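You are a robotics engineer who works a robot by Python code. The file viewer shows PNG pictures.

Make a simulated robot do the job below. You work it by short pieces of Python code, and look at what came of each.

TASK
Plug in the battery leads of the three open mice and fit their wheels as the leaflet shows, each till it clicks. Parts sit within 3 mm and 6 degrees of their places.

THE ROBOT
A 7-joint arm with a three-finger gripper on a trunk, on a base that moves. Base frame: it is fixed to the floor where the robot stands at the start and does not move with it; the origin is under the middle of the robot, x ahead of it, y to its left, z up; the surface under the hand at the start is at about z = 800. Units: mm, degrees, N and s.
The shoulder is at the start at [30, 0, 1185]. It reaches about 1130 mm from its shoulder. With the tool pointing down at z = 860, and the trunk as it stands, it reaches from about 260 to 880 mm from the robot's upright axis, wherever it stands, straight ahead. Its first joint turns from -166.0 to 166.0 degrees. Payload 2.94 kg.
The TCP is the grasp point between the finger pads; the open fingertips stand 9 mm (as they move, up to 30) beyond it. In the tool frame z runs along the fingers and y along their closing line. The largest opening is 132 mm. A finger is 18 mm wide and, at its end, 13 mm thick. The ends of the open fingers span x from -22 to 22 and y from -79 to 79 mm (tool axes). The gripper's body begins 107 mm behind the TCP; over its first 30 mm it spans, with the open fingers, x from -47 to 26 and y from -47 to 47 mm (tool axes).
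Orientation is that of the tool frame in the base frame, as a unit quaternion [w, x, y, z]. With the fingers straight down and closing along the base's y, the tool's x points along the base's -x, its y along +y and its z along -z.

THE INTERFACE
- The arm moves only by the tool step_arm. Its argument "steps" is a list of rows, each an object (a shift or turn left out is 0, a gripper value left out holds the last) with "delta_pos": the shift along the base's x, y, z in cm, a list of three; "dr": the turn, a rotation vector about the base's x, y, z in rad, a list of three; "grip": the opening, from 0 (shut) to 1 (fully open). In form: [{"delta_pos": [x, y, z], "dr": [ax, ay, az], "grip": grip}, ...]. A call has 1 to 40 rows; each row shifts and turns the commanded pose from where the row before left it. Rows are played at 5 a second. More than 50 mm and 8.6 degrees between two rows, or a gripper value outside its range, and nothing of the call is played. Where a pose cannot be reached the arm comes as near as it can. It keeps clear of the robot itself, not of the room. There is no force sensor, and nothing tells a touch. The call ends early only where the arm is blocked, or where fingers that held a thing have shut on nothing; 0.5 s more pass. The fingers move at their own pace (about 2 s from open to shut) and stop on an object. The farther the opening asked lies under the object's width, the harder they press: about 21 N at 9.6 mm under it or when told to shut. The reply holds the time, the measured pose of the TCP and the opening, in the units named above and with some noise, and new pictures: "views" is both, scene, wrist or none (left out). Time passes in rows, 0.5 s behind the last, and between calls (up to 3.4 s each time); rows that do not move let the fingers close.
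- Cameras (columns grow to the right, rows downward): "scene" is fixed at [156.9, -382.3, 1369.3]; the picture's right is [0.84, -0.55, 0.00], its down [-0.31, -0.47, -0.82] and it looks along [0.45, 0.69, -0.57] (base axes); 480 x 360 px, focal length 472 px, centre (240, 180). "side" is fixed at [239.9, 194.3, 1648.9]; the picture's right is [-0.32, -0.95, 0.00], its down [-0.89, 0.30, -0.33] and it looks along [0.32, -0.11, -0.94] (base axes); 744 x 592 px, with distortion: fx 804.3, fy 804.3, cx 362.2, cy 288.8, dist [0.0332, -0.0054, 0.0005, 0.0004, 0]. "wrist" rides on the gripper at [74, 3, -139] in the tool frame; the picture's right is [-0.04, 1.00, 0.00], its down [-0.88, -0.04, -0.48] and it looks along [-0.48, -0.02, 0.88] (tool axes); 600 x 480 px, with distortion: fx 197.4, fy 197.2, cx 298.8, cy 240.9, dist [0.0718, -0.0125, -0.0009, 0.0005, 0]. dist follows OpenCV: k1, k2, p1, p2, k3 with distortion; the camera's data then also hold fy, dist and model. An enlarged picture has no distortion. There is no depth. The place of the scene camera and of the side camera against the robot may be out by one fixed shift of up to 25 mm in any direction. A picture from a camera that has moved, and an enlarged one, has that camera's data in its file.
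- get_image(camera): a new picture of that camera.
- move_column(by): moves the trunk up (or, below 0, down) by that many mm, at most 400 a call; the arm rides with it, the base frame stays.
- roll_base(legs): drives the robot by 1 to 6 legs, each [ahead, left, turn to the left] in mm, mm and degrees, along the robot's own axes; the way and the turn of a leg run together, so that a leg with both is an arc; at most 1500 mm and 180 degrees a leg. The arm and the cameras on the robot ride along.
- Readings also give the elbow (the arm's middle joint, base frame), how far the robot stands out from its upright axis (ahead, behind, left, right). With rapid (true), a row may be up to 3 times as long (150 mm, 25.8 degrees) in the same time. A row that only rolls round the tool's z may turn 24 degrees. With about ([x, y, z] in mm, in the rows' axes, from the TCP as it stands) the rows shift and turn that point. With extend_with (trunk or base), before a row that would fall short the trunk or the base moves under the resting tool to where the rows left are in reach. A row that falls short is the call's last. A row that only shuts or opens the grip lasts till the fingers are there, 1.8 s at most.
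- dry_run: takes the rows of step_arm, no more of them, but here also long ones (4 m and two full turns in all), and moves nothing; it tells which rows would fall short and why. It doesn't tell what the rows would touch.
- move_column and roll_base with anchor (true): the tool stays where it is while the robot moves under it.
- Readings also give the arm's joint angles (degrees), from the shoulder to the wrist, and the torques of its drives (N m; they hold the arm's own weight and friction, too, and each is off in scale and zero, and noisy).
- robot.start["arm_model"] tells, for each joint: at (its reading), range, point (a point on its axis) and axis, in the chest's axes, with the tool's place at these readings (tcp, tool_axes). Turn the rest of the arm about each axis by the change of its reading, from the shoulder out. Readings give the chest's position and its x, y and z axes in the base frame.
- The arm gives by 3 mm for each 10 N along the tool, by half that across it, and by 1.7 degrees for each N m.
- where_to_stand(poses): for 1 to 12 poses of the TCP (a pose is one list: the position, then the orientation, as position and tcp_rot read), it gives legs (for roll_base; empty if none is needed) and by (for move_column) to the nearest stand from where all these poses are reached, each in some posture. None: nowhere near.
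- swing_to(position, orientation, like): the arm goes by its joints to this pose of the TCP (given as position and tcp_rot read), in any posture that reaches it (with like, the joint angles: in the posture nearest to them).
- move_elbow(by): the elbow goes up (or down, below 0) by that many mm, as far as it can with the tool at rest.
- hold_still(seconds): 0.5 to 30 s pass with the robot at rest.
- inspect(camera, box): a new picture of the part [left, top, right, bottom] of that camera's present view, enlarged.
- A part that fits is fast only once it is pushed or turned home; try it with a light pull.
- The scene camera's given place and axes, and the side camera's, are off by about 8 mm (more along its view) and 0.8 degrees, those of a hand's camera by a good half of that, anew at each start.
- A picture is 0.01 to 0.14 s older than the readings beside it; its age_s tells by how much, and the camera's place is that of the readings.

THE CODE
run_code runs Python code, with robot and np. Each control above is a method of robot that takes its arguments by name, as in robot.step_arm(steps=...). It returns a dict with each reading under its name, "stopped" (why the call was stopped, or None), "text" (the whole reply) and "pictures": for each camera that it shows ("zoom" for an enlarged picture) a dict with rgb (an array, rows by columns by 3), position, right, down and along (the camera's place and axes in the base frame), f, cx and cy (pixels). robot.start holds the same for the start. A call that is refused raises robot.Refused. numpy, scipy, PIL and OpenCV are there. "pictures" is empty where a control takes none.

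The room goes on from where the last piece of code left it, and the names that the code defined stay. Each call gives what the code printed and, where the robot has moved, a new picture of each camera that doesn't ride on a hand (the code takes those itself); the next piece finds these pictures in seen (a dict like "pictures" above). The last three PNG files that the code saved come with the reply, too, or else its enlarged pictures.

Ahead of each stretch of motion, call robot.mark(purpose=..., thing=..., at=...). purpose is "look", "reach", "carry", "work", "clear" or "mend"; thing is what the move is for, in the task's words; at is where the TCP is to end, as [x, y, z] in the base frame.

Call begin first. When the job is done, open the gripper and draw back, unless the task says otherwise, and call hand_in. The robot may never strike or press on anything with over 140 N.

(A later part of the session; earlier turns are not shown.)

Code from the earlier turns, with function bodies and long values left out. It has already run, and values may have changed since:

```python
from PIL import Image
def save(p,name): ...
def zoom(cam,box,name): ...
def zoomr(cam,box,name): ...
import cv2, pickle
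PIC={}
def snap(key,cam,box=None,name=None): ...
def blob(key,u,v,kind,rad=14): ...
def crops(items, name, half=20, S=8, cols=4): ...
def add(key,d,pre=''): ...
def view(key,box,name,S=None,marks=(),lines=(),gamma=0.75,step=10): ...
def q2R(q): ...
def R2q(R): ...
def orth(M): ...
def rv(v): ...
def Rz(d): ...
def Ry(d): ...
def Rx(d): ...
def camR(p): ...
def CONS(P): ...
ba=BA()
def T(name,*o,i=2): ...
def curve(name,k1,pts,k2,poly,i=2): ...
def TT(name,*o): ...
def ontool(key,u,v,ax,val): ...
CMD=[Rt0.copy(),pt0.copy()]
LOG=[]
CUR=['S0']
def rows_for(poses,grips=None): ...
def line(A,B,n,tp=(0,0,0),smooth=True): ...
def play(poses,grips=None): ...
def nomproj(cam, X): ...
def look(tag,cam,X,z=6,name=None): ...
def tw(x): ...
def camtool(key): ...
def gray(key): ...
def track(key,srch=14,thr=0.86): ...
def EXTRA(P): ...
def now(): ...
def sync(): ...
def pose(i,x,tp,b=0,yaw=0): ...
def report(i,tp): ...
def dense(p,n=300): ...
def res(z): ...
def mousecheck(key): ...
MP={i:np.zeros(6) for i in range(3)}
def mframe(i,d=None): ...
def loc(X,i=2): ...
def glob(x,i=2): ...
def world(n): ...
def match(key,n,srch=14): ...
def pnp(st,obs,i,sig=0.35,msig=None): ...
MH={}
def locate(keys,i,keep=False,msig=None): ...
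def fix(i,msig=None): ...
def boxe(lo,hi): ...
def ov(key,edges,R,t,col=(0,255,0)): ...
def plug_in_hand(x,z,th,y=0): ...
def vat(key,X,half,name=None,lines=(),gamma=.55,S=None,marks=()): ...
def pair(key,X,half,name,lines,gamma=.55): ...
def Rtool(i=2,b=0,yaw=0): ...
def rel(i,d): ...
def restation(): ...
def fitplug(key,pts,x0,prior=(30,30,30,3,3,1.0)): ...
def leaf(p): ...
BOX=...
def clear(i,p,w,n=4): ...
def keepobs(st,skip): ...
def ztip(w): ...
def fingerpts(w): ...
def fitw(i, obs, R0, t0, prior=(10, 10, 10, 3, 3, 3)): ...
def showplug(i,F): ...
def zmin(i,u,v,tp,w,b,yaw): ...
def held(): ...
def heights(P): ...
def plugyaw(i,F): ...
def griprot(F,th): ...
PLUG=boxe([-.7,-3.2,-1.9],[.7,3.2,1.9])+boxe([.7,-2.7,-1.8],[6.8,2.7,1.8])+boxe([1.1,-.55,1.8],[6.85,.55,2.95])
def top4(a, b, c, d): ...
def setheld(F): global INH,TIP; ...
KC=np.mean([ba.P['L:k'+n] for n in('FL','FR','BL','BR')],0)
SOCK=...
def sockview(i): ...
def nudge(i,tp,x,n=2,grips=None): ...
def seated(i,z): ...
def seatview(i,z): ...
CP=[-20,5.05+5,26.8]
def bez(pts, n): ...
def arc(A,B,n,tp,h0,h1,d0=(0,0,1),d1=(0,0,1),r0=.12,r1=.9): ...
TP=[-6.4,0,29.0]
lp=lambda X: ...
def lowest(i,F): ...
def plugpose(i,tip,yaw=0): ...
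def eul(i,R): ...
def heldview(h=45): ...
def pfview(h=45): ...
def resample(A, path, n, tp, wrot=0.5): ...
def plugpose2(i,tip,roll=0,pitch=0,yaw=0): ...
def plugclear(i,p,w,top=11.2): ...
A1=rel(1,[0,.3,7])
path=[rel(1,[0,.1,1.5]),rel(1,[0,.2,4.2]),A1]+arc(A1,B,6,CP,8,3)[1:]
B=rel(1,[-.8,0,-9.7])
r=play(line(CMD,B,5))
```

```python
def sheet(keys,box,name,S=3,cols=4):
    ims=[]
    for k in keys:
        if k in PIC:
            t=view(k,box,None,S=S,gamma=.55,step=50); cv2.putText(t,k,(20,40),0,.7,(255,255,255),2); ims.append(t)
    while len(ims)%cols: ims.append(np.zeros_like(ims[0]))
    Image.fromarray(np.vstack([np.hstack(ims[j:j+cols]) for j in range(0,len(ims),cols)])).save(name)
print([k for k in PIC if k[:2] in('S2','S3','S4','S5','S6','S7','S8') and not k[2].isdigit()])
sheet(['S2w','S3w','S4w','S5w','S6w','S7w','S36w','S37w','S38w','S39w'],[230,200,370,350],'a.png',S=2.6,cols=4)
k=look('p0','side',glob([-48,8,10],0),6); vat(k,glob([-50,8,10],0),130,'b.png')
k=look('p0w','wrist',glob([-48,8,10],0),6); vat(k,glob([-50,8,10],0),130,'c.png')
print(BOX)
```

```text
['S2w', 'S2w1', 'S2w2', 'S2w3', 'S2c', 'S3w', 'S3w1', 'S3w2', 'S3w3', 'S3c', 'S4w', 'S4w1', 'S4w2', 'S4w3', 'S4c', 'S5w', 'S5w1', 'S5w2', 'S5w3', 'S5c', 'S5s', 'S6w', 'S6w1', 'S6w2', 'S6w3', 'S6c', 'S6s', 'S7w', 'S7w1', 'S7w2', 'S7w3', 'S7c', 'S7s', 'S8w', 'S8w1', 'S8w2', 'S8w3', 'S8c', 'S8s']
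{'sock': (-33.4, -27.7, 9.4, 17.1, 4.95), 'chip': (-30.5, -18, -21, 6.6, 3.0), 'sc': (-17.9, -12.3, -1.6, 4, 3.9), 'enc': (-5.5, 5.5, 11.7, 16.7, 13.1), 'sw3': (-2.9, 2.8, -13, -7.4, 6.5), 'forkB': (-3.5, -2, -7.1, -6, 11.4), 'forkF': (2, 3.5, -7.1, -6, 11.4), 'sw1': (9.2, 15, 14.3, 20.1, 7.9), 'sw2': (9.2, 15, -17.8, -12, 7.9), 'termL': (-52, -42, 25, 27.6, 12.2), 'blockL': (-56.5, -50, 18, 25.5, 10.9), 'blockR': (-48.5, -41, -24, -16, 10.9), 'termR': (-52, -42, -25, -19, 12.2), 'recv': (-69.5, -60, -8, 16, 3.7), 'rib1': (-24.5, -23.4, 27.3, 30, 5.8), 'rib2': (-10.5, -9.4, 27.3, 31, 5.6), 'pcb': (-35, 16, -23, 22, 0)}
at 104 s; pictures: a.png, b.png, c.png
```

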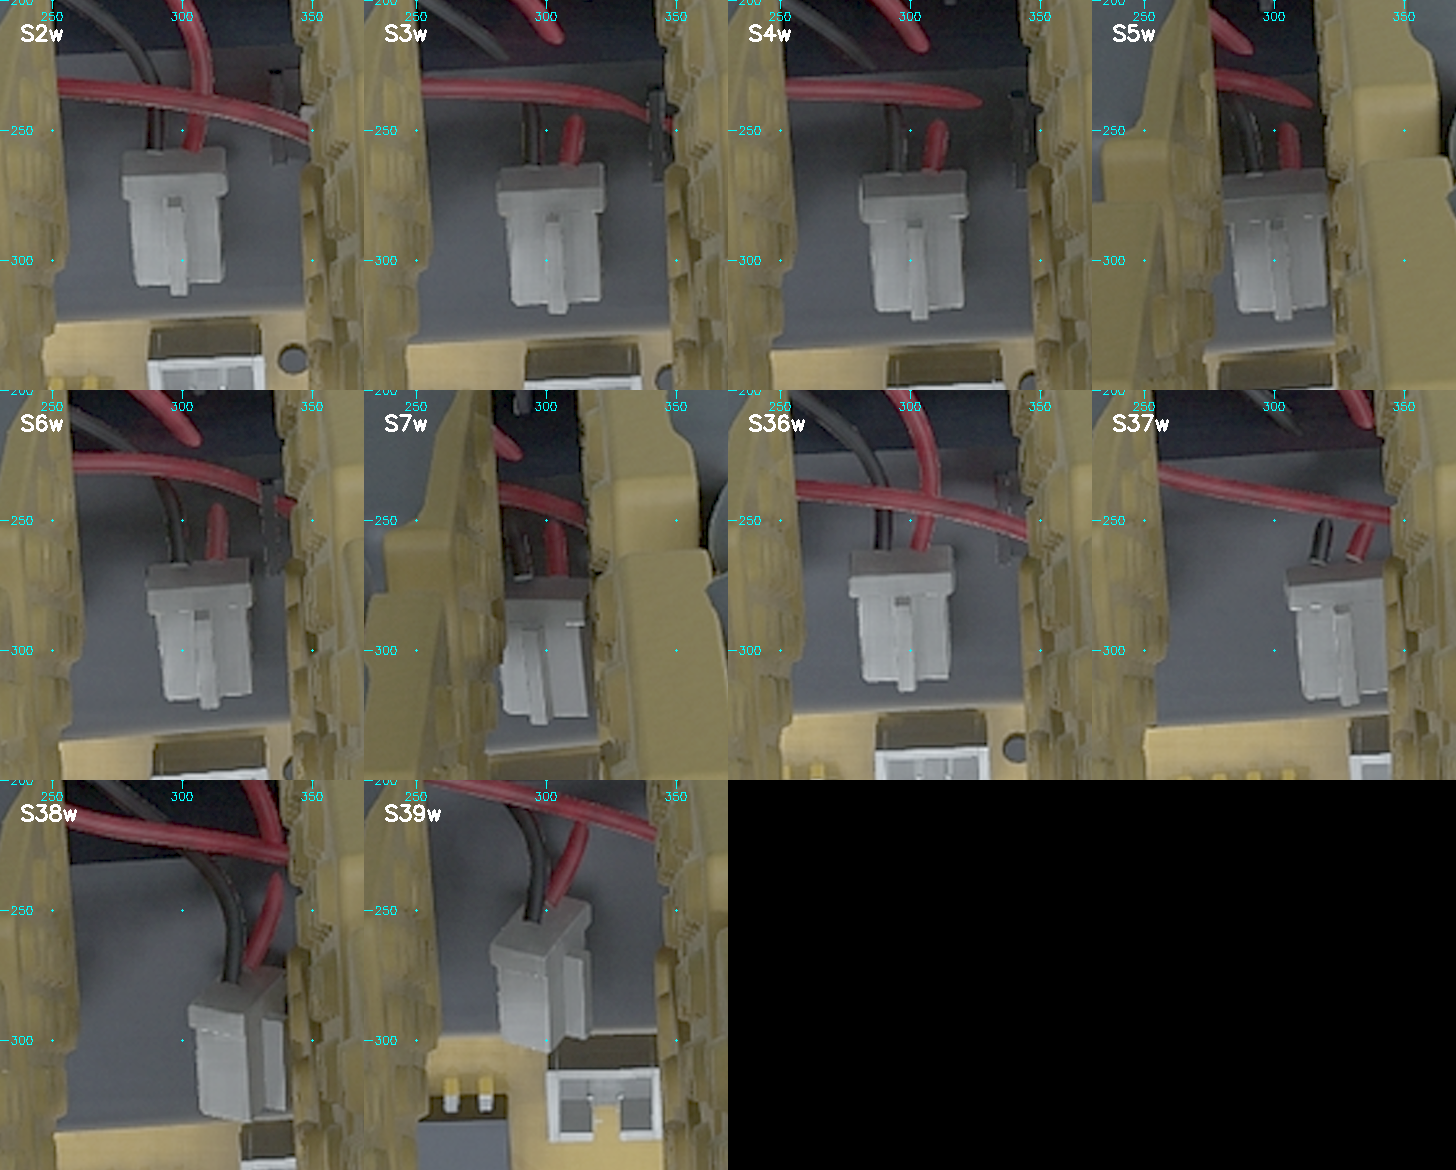

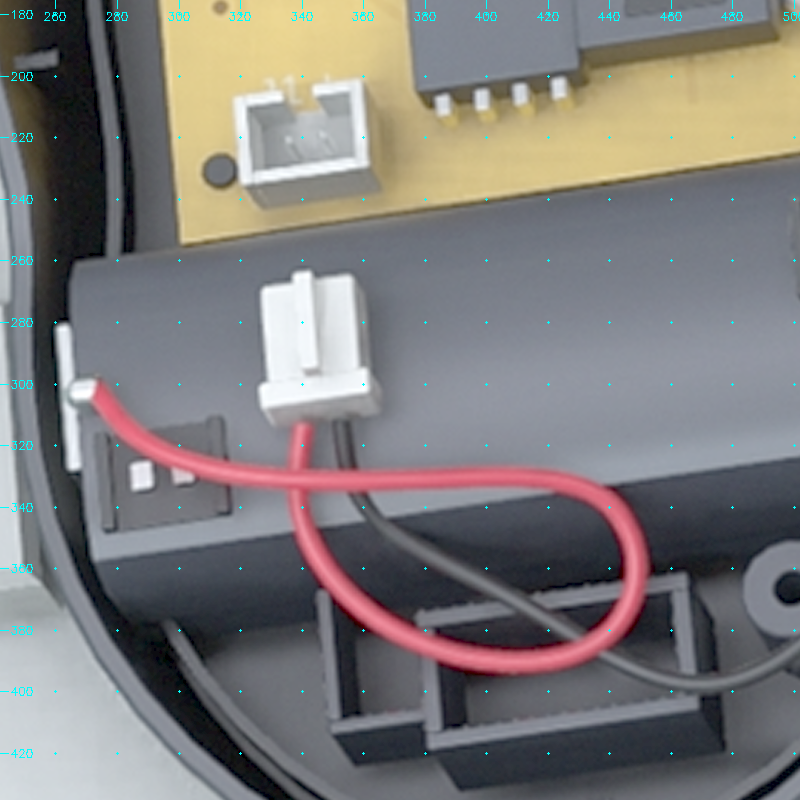

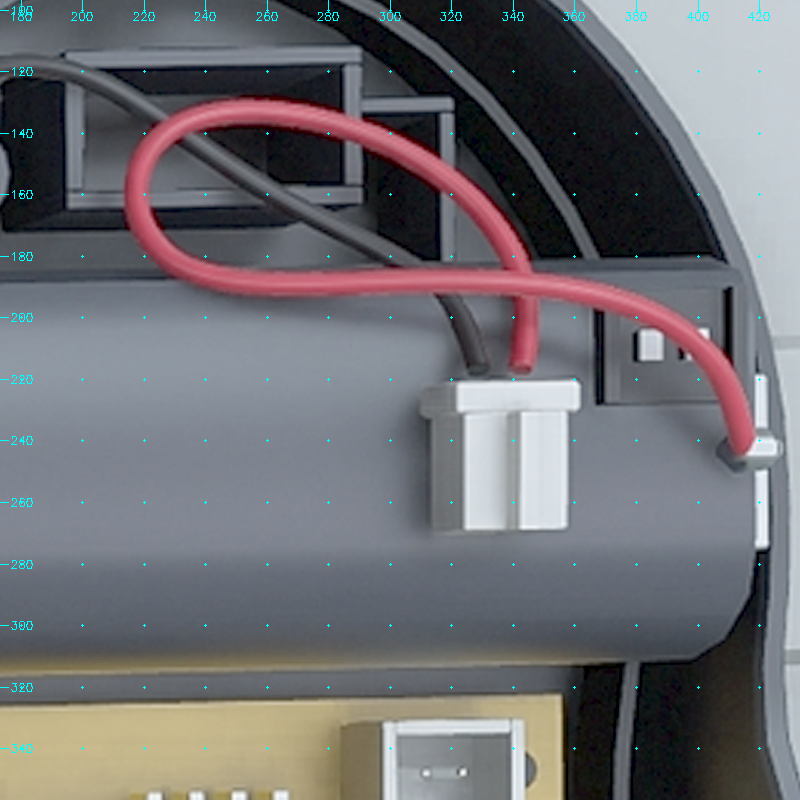

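```python
print(MP)
k=CUR[0]
PF=(mframe(0)[0].copy(),glob([-49.72,12.22,11.7],0))
pair(k+'p0',PF[1]+3*PF[0][:,0],45,'a.png',ov(k+'p0',PLUG,*PF)); pair(k+'p0w',PF[1]+3*PF[0][:,0],50,'b.png',ov(k+'p0w',PLUG,*PF))
for b in (0,-3,-7,-10):
    print(b,clear(0,pose(0,[-49.2,12.3,10.4],TP,b=b),9.8,6))
for b in (40,44,48):
    B=pose(0,[-45,3,16],TP,b=b); print(b,leaf(B),clear(0,B,6.4))
```

```text
{0: array([0., 0., 0., 0., 0., 0.]), 1: array([ 0.02,  0.03,  1.34, -0.32,  0.41, -0.06]), 2: array([ 0.04,  0.  ,  1.17, -0.85,  0.45,  0.02])}
0 [(-1.4, 'termL'), (-0.5, 'blockL'), (0.4, 'bat'), (6.7, 'recv'), (7.7, 'wall'), (10.5, 'pcb')]
-3 [(-1.5, 'termL'), (-0.6, 'blockL'), (0.1, 'bat'), (5.9, 'recv'), (6.7, 'wall'), (11.3, 'pcb')]
-7 [(-1.7, 'termL'), (-0.8, 'blockL'), (-0.2, 'bat'), (4.8, 'recv'), (5.0, 'wall'), (12.3, 'pcb')]
-10 [(-1.8, 'termL'), (-0.9, 'blockL'), (-0.5, 'bat'), (3.7, 'wall'), (4.0, 'recv'), (13.1, 'pcb')]
40 [87.0, 73.0, 59.0, 206.0] [(1.2, 'bat'), (1.3, 'sock'), (6.0, 'chip'), (6.2, 'pcb')]
44 [66.0, 64.0, 46.0, 192.0] [(0.5, 'bat'), (0.7, 'sock'), (5.0, 'chip'), (5.4, 'pcb')]
48 [46.0, 56.0, 33.0, 177.0] [(-0.4, 'bat'), (0.0, 'sock'), (4.6, 'pcb'), (4.7, 'chip')]
at 104 s; pictures: a.png, b.png
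```

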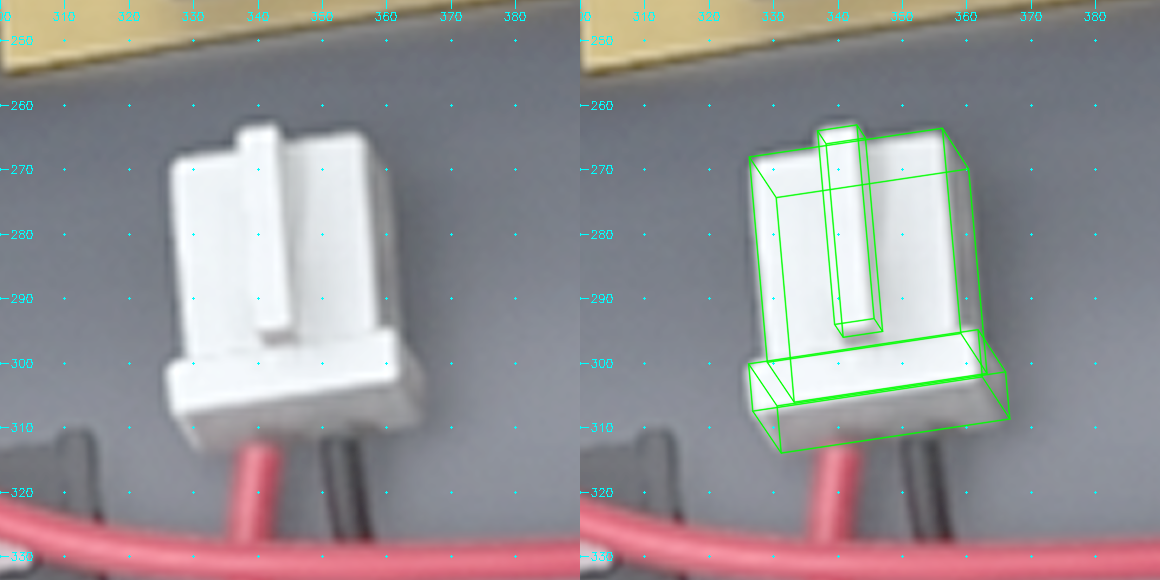

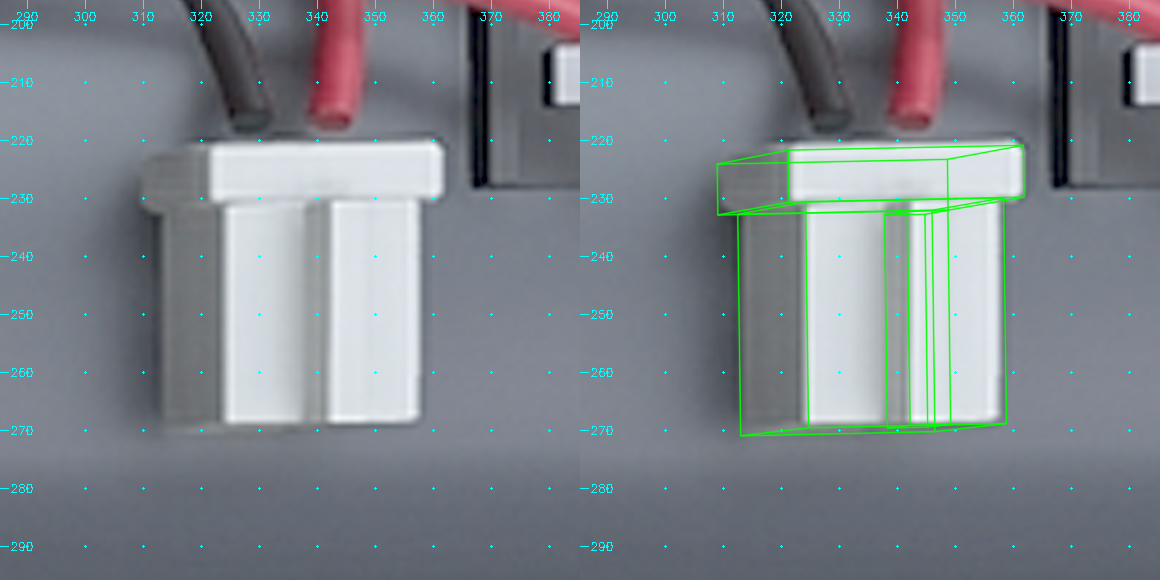

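```python
B=pose(0,[-49.0,12.3,16.5],TP,b=-3)
path=arc(CMD,B,13,TP,26,20,r0=.15,r1=.88)
rows=rows_for(path)
for p,rw in zip(path,rows): print(loc(p[1]+p[0]@np.array(TP),0),eul(0,p[0]),clear(1,p,9.8,1),clear(0,p,9.8,1),round(np.degrees(np.linalg.norm(rw['dr'])),1))
assert max(np.degrees(np.linalg.norm(r['dr'])) for r in rows)<8.5
robot.mark(purpose='reach',thing='battery lead plug of the left mouse',at=pose(0,[-49.0,12.3,10.5],TP,b=-3)[1].tolist())
r=play(path); fix(0); report(0,TP)
k=CUR[0]
pair(k+'w',PF[1]+3*PF[0][:,0],60,'a.png',ov(k+'w',PLUG,*PF))
k1=look('m1w','wrist',glob(KC,1),6); k2=look('m1c','scene',glob(KC,1),6)
for kk,nm in((k1,'b.png'),(k2,'c.png')): pair(kk,seated(1,1.2)[1],40 if nm=='b.png' else 25,nm,ov(kk,PLUG,*seated(1,1.2))+ov(kk,SOCK,*mframe(1),(255,0,255)))
```

```text
[-44.66 -85.47  10.3 ] [ 2.7  27.59  2.67] [(-1.8, 'bat')] [(102.5, 'bat')] 0.0
[-44.67 -85.27  15.56] [ 2.7  27.59  2.67] [(3.5, 'bat')] [(107.8, 'bat')] 0.0
[-44.78 -82.59  23.43] [ 2.7  27.59  2.67] [(11.3, 'bat')] [(115.6, 'bat')] 0.0
[-45.19 -73.35  29.29] [ 2.49 25.86  2.46] [(16.6, 'termL')] [(121.9, 'bat')] 1.7
[-45.76 -60.56  32.16] [ 2.04 21.82  2.01] [(20.9, 'bat')] [(125.7, 'bat')] 4.1
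[-46.4  -46.25  33.61] [ 1.48 16.22  1.45] [(21.8, 'termL')] [(128.5, 'bat')] 5.6
[-47.06 -31.44  34.18] [0.93 9.95 0.91] [(130.7, 'bat')] [(21.3, 'termR')] 6.3
[-47.7  -17.05  33.98] [0.49 4.14 0.48] [(132.0, 'bat')] [(21.7, 'termR')] 5.8
[-48.28  -3.98  32.8 ] [ 0.18 -0.26  0.18] [(131.7, 'bat')] [(22.0, 'blockR')] 4.4
[-48.75   6.65  29.81] [ 0.01 -2.88  0.01] [(127.4, 'bat')] [(18.9, 'blockL')] 2.6
[-48.98  11.81  23.52] [ 0. -3. -0.] [(121.0, 'bat')] [(11.6, 'termL')] 0.1
[-49.    12.29  18.29] [ 0. -3. -0.] [(115.8, 'bat')] [(6.4, 'termL')] 0.0
[-49.   12.3  16.5] [ 0. -3. -0.] [(114.0, 'bat')] [(4.6, 'termL')] 0.0
S61 t 106.6 stopped None pos [558.7, 295.9, 856.1] err [-0.06 -0.87  0.44] [-0.09  0.02  0.02] w 9.9 tq [0.56, -29.94, -21.91, -9.03, 0.14, -0.11, -0.05]
located S61 69 of 84 own {'wrist': 16, 'side': 0, 'scene': 1} rms 0.5 corr [-0.31  0.32  0.15  0.39  1.89 -1.02] mouse [-0.15  0.21  0.03 -0.56  0.65 -0.26]
point [-48.47  12.47  16.11] yaw,b,roll [ 0.2  -2.74 -0.46] | true-cmd [ 0.03  0.86 -0.61] [-0.41  0.33  0.17]
at 107 s; pictures: scene, side, a.png, b.png, c.png
```

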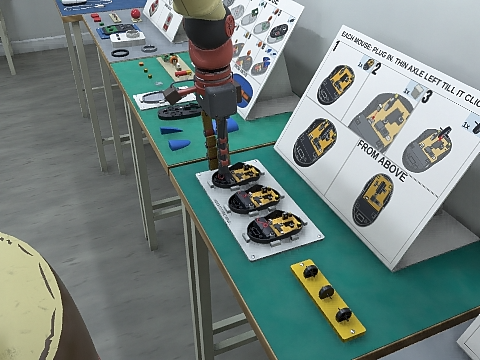

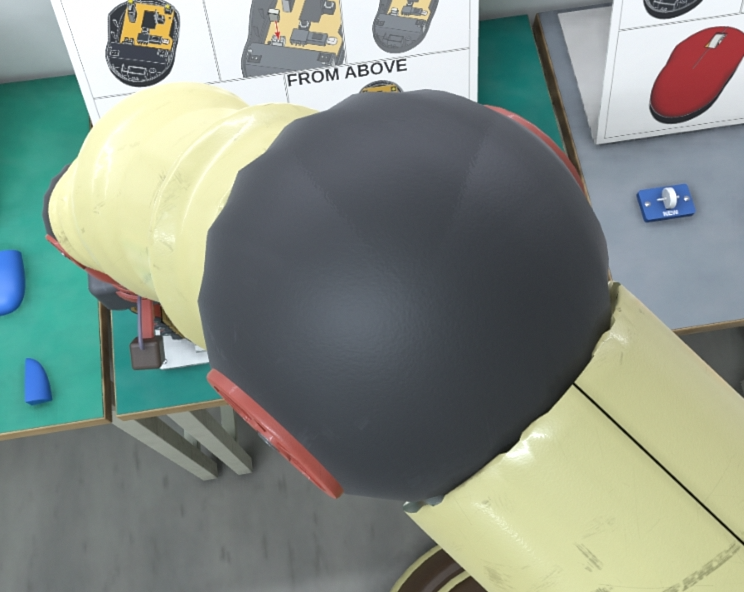

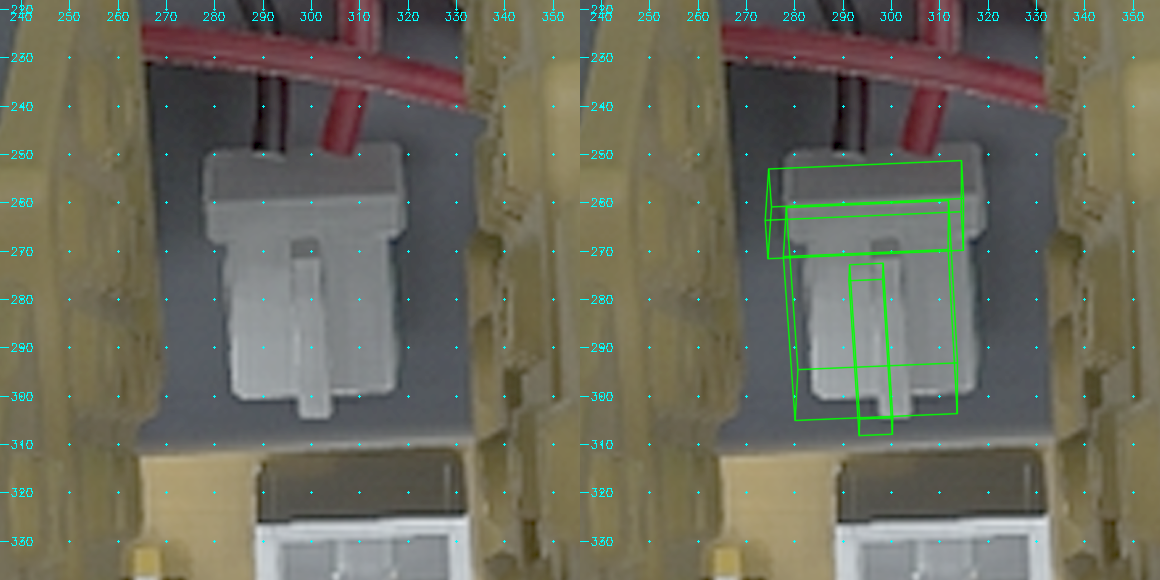

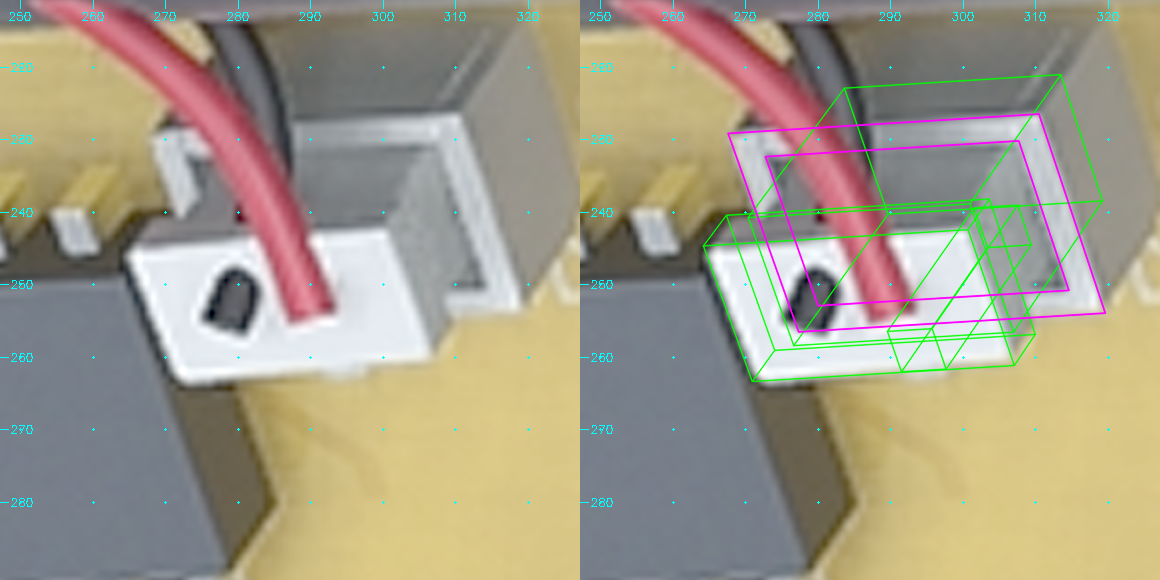

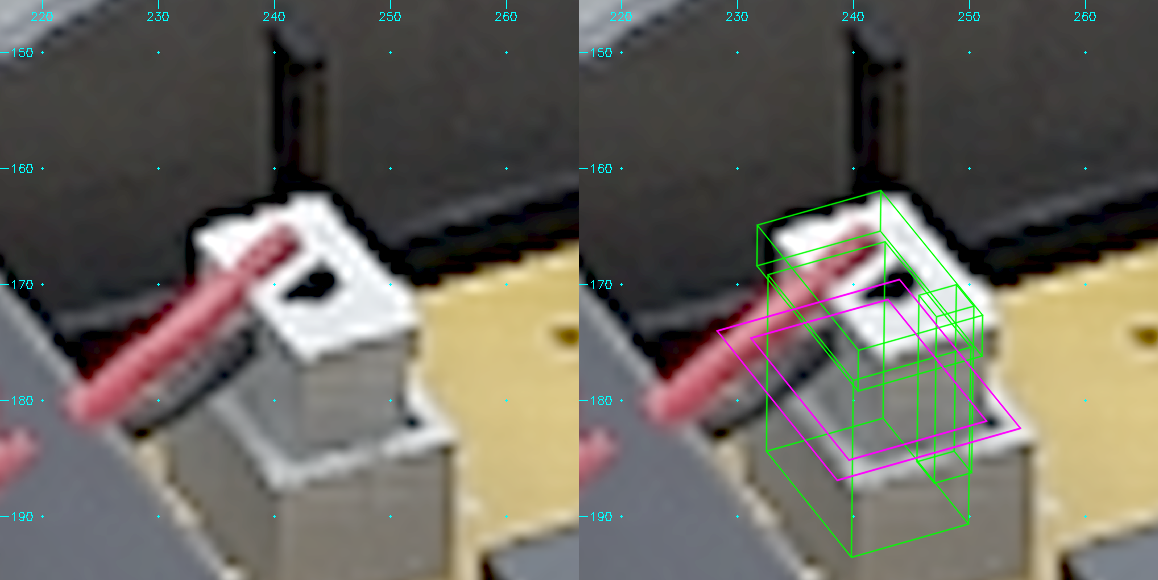

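```python
k=CUR[0]; MP[0]=np.zeros(6)
ks=[k+t for t in('w','w1','w2','w3','c','s','m1w','m1c')]
locate(ks,1); locate(ks,0); report(0,TP); print(MP)
def floor(z): 
    c=[(-32.58,10.1,z),(-28.36,10.1,z),(-28.36,16.32,z),(-32.58,16.32,z)]; return [(np.array(c[j]),np.array(c[(j+1)%4])) for j in range(4)]
ims=[]
for kk in ('S60p0',k+'w'):
    X=glob(KC,0); ims.append(np.hstack([vat(kk,X,35,None,(),1.6,S=7),vat(kk,X,35,None,ov(kk,SOCK,*mframe(0),(255,0,255))+ov(kk,floor(1.2),*mframe(0)),1.6,S=7)]))
Image.fromarray(np.vstack(ims)).save('a.png')
p=robot.inspect(camera='scene',box=[405,118,470,167])['pictures']['zoom']; Image.fromarray(np.asarray(p['rgb']).astype(np.uint8)).resize((1200,900),Image.BICUBIC).save('b.png')
p=robot.inspect(camera='scene',box=[285,118,350,167])['pictures']['zoom']; Image.fromarray(np.asarray(p['rgb']).astype(np.uint8)).resize((1200,900),Image.BICUBIC).save('c.png')
```

```text
located S61 126 of 130 own {'wrist': 60, 'side': 0, 'scene': 14} rms 0.26 corr [-0.01  0.04  0.1   0.58  0.96 -0.66] mouse [ 0.07  0.01  1.18  0.02 -0.2  -0.01]
located S61 126 of 130 own {'wrist': 16, 'side': 0, 'scene': 8} rms 0.26 corr [-0.01  0.04  0.1   0.59  0.97 -0.66] mouse [-0.07 -0.01 -0.02  0.01 -0.    0.  ]
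point [-48.52  12.42  16.3 ] yaw,b,roll [ 0.13 -2.96 -0.11] | true-cmd [ 0.49  0.15 -0.22] [-0.1   0.06  0.12]
{0: array([-0.07, -0.01, -0.02,  0.01, -0.  ,  0.  ]), 1: array([ 0.07,  0.01,  1.18,  0.02, -0.2 , -0.01]), 2: array([ 0.04,  0.  ,  1.17, -0.85,  0.45,  0.02])}
at 107 s; pictures: a.png, b.png, c.png
```

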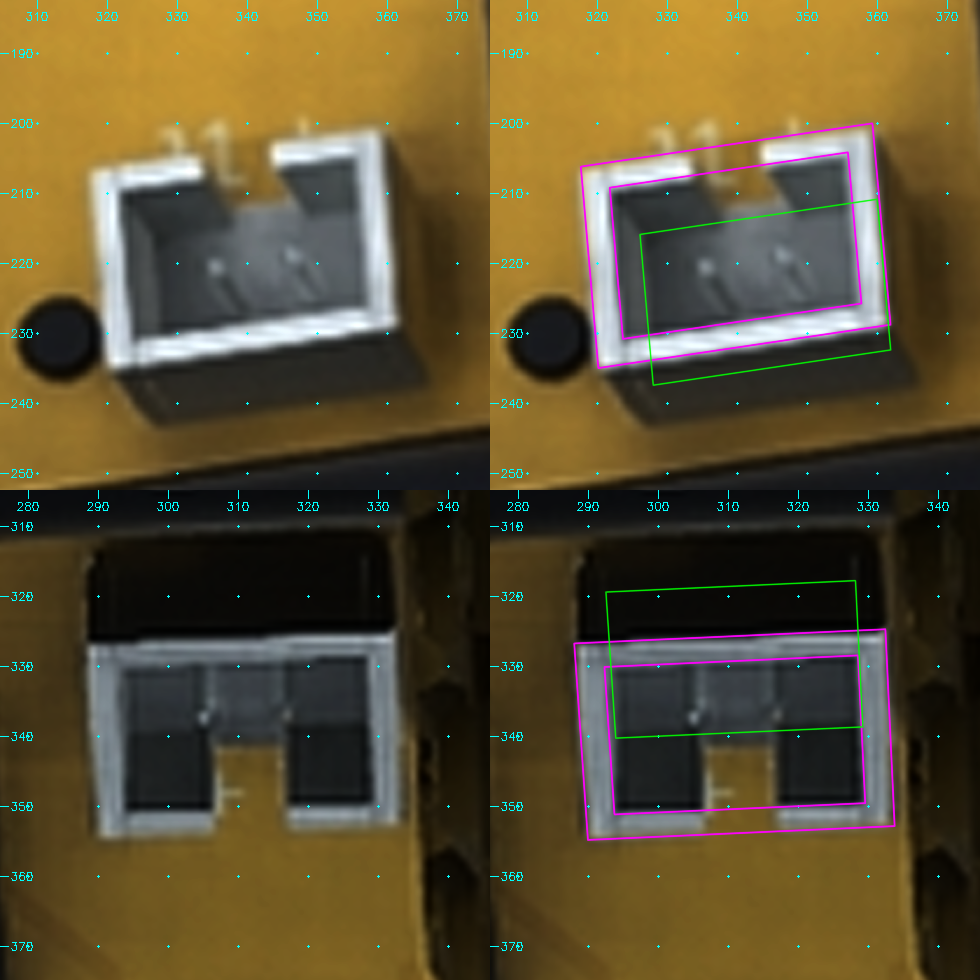

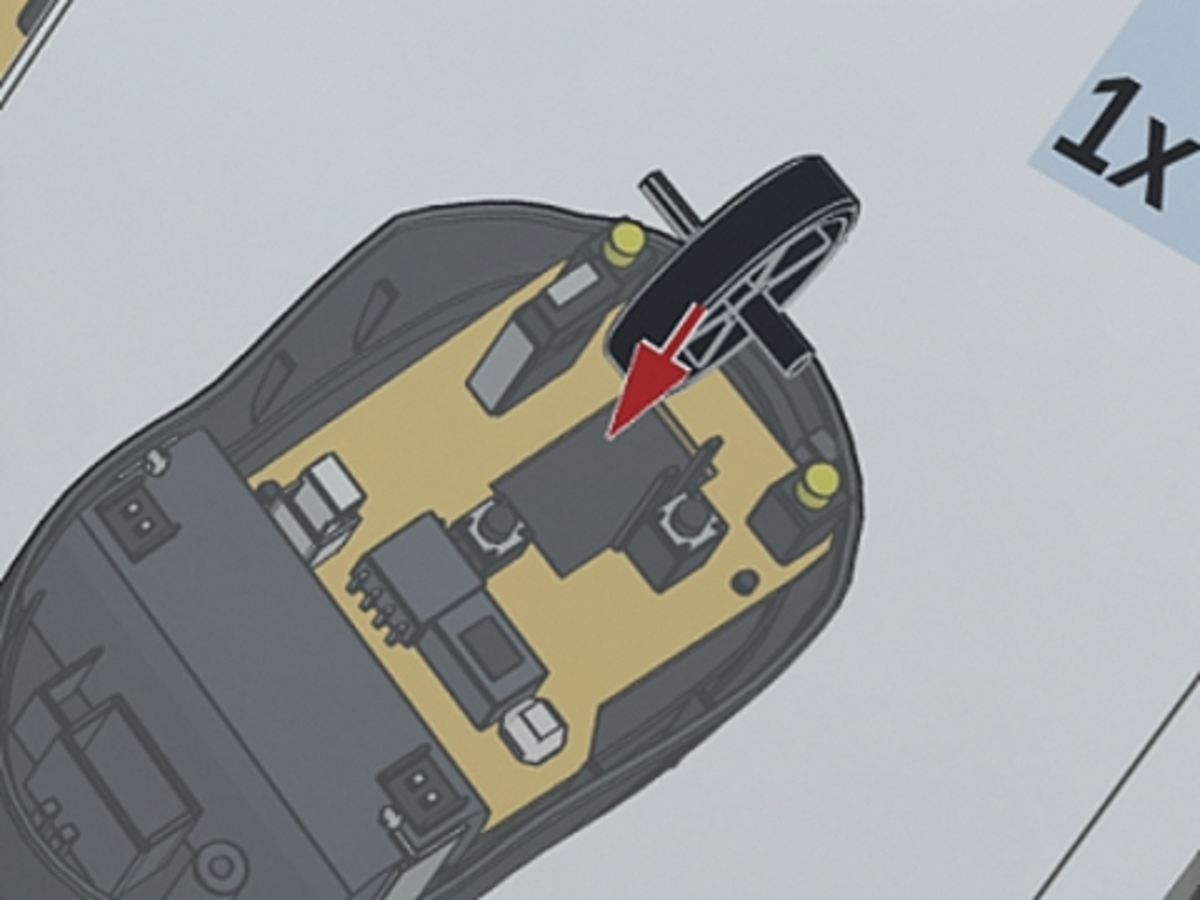

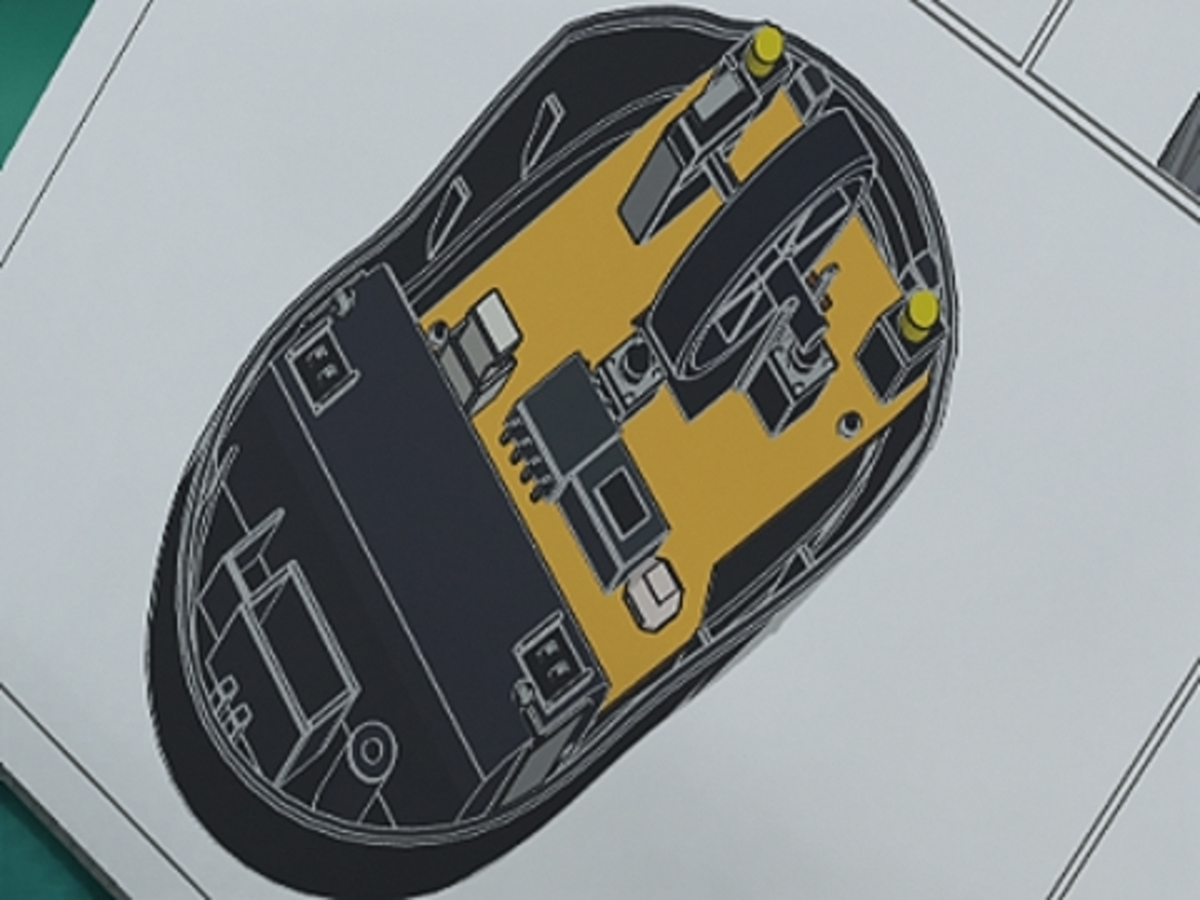

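```python
nudge(0,TP,[-48.9,12.35,10.2],n=3)
k=CUR[0]; PF=(mframe(0)[0].copy(),glob([-49.72,12.22,11.7],0))
pair(k+'w',PF[1]+3*PF[0][:,0],60,'a.png',ov(k+'w',PLUG,*PF)); vat(k+'c',PF[1],60,'c.png')
sheet(['S61w',k+'w'],[150,120,450,420],'b.png',S=2.4,cols=2)
```

```text
S62 t 107.4 stopped None pos [559.0, 296.5, 851.5] err [ 0.1  -0.35  2.16] [ 0.12 -0.05 -0.1 ] w 9.9 tq [1.53, -28.74, -20.31, -7.18, 0.02, -0.01, -0.02]
located S62 86 of 88 own {'wrist': 15, 'side': 0, 'scene': 5} rms 0.31 corr [-0.02 -0.03  0.11 -0.28  0.49 -0.23] mouse [-0.05 -0.    0.01  0.01 -0.03 -0.02]
point [-49.08  12.55  12.15] yaw,b,roll [ 0.14 -3.02  0.01] | true-cmd [-0.18  0.16  1.93] [ 0.11 -0.08  0.02]
off [-0.18  0.2   1.95]
at 108 s; pictures: scene, side, a.png, c.png, b.png
```

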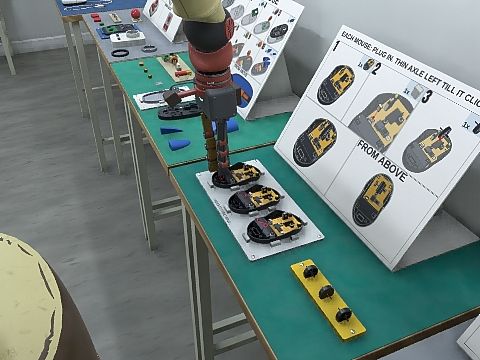

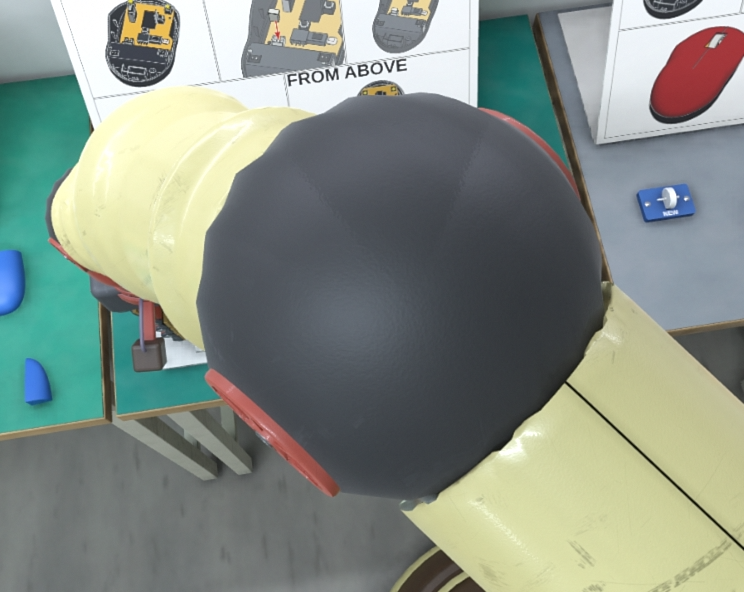

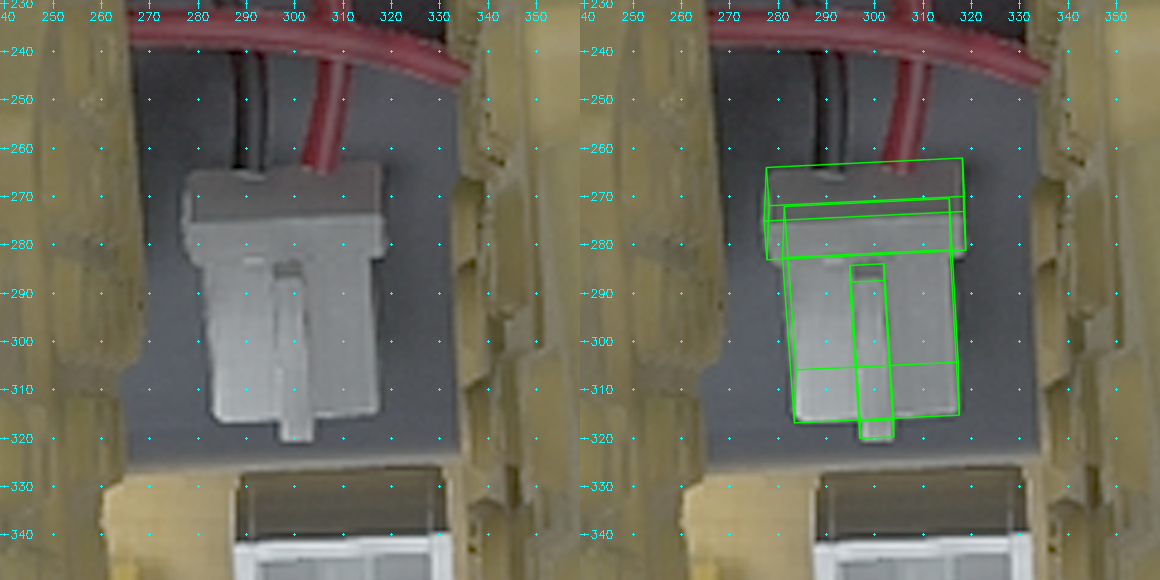

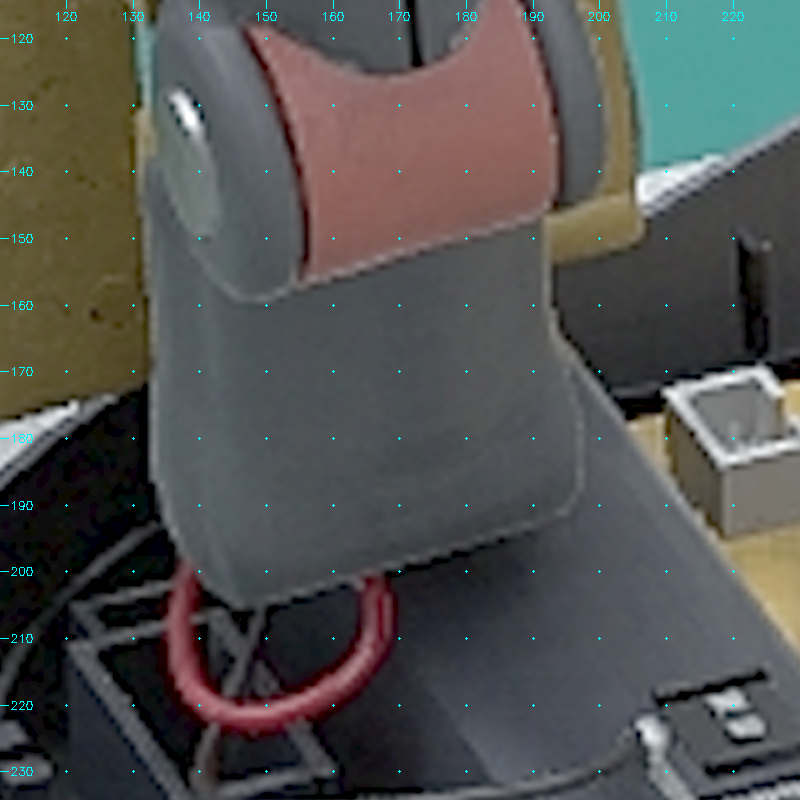

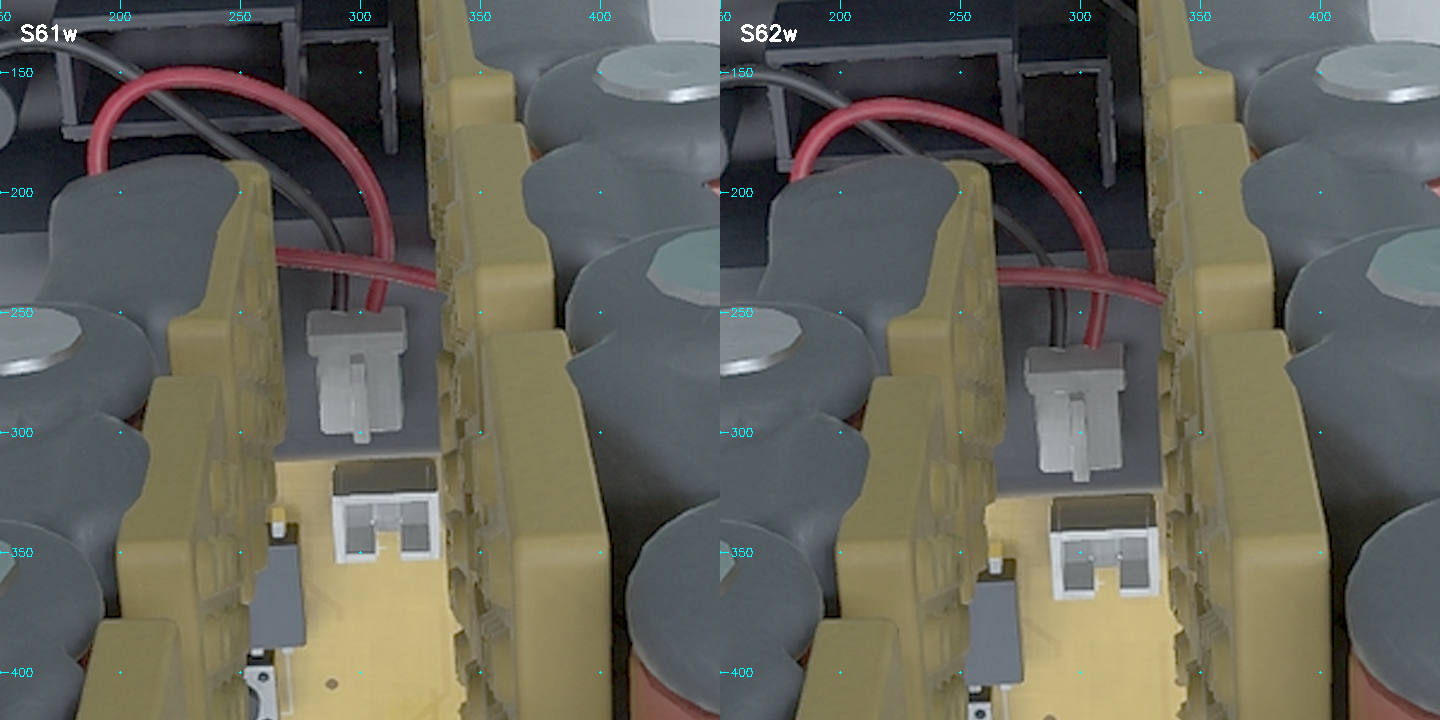

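```python
def shift(k0,k1,box,sr=14):
    g=lambda k:cv2.resize(cv2.cvtColor(np.asarray(PIC[k]['rgb']).astype(np.uint8),cv2.COLOR_RGB2GRAY),None,fx=4,fy=4,interpolation=cv2.INTER_CUBIC).astype(np.float32)
    a,b=g(k0),g(k1); x0,y0,x1,y1=[4*v for v in box]; s=4*sr
    m=cv2.matchTemplate(b[y0-s:y1+s,x0-s:x1+s],a[y0:y1,x0:x1],cv2.TM_CCOEFF_NORMED); _,v,_,p=cv2.minMaxLoc(m); return (p[0]-s)/4,(p[1]-s)/4,round(v,2)
for a,b,dx in(('S2w','S3w',13),('S2w','S4w',13),('S61w','S62w',0),('S59w','S60w',0)):
    print(a,b,'front',shift(a,b,[345+dx,245,385+dx,275]),'rear',shift(a,b,[335+dx,140,370+dx,185]),'thumb',shift(a,b,[215-dx,245,250-dx,290]))
sheet(['S2w','S3w','S4w','S5w','S61w','S62w'],[180,150,440,400],'b.png',S=2,cols=3)
ims=[]
for kk in ('S60p0','S60p0w'):
    ims.append(vat(kk,glob([-50,22,10],0),55,None,(),.8,S=5.5))
Image.fromarray(np.hstack(ims)).save('a.png')
k=look('tl','wrist',glob([-50,22,10],1),6); k2=look('tr','scene',glob([-47,0,10],2),6)
Image.fromarray(np.hstack([vat(k,glob([-50,22,10],1),60,None,(),.8,S=5.5),vat(k2,glob([-47,0,10],2),60,None,(),.8,S=5.5)])).save('c.png')
```

```text
S2w S3w front (0.0, 0.0, 0.99) rear (0.0, 0.0, 1.0) thumb (-0.25, 0.0, 0.98)
S2w S4w front (0.0, 0.0, 0.99) rear (0.0, 0.0, 1.0) thumb (0.0, 0.0, 0.99)
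S61w S62w front (-0.25, 0.0, 0.99) rear (0.0, 0.0, 0.99) thumb (-0.25, 0.0, 0.98)
S59w S60w front (-2.5, 0.25, 0.99) rear (-2.25, 0.25, 0.99) thumb (2.0, 0.0, 0.99)
Traceback (most recent call last):
  File "code103", line 13, in <module>
    Image.fromarray(np.hstack([vat(k,glob([-50,22,10],1),60,None,(),.8,S=5.5),vat(k2,glob([-47,0,10],2),60,None,(),.8,S=5.5)])).save('c.png')
                    ~~~~~~~~~^^^^^^^^^^^^^^^^^^^^^^^^^^^^^^^^^^^^^^^^^^^^^^^^^^^^^^^^^^^^^^^^^^^^^^^^^^^^^^^^^^^^^^^^^^^^^^^^^
ValueError: all the input array dimensions except for the concatenation axis must match exactly, but along dimension 0, the array at index 0 has size 659 and the array at index 1 has size 660
at 108 s; pictures: b.png, a.png
```

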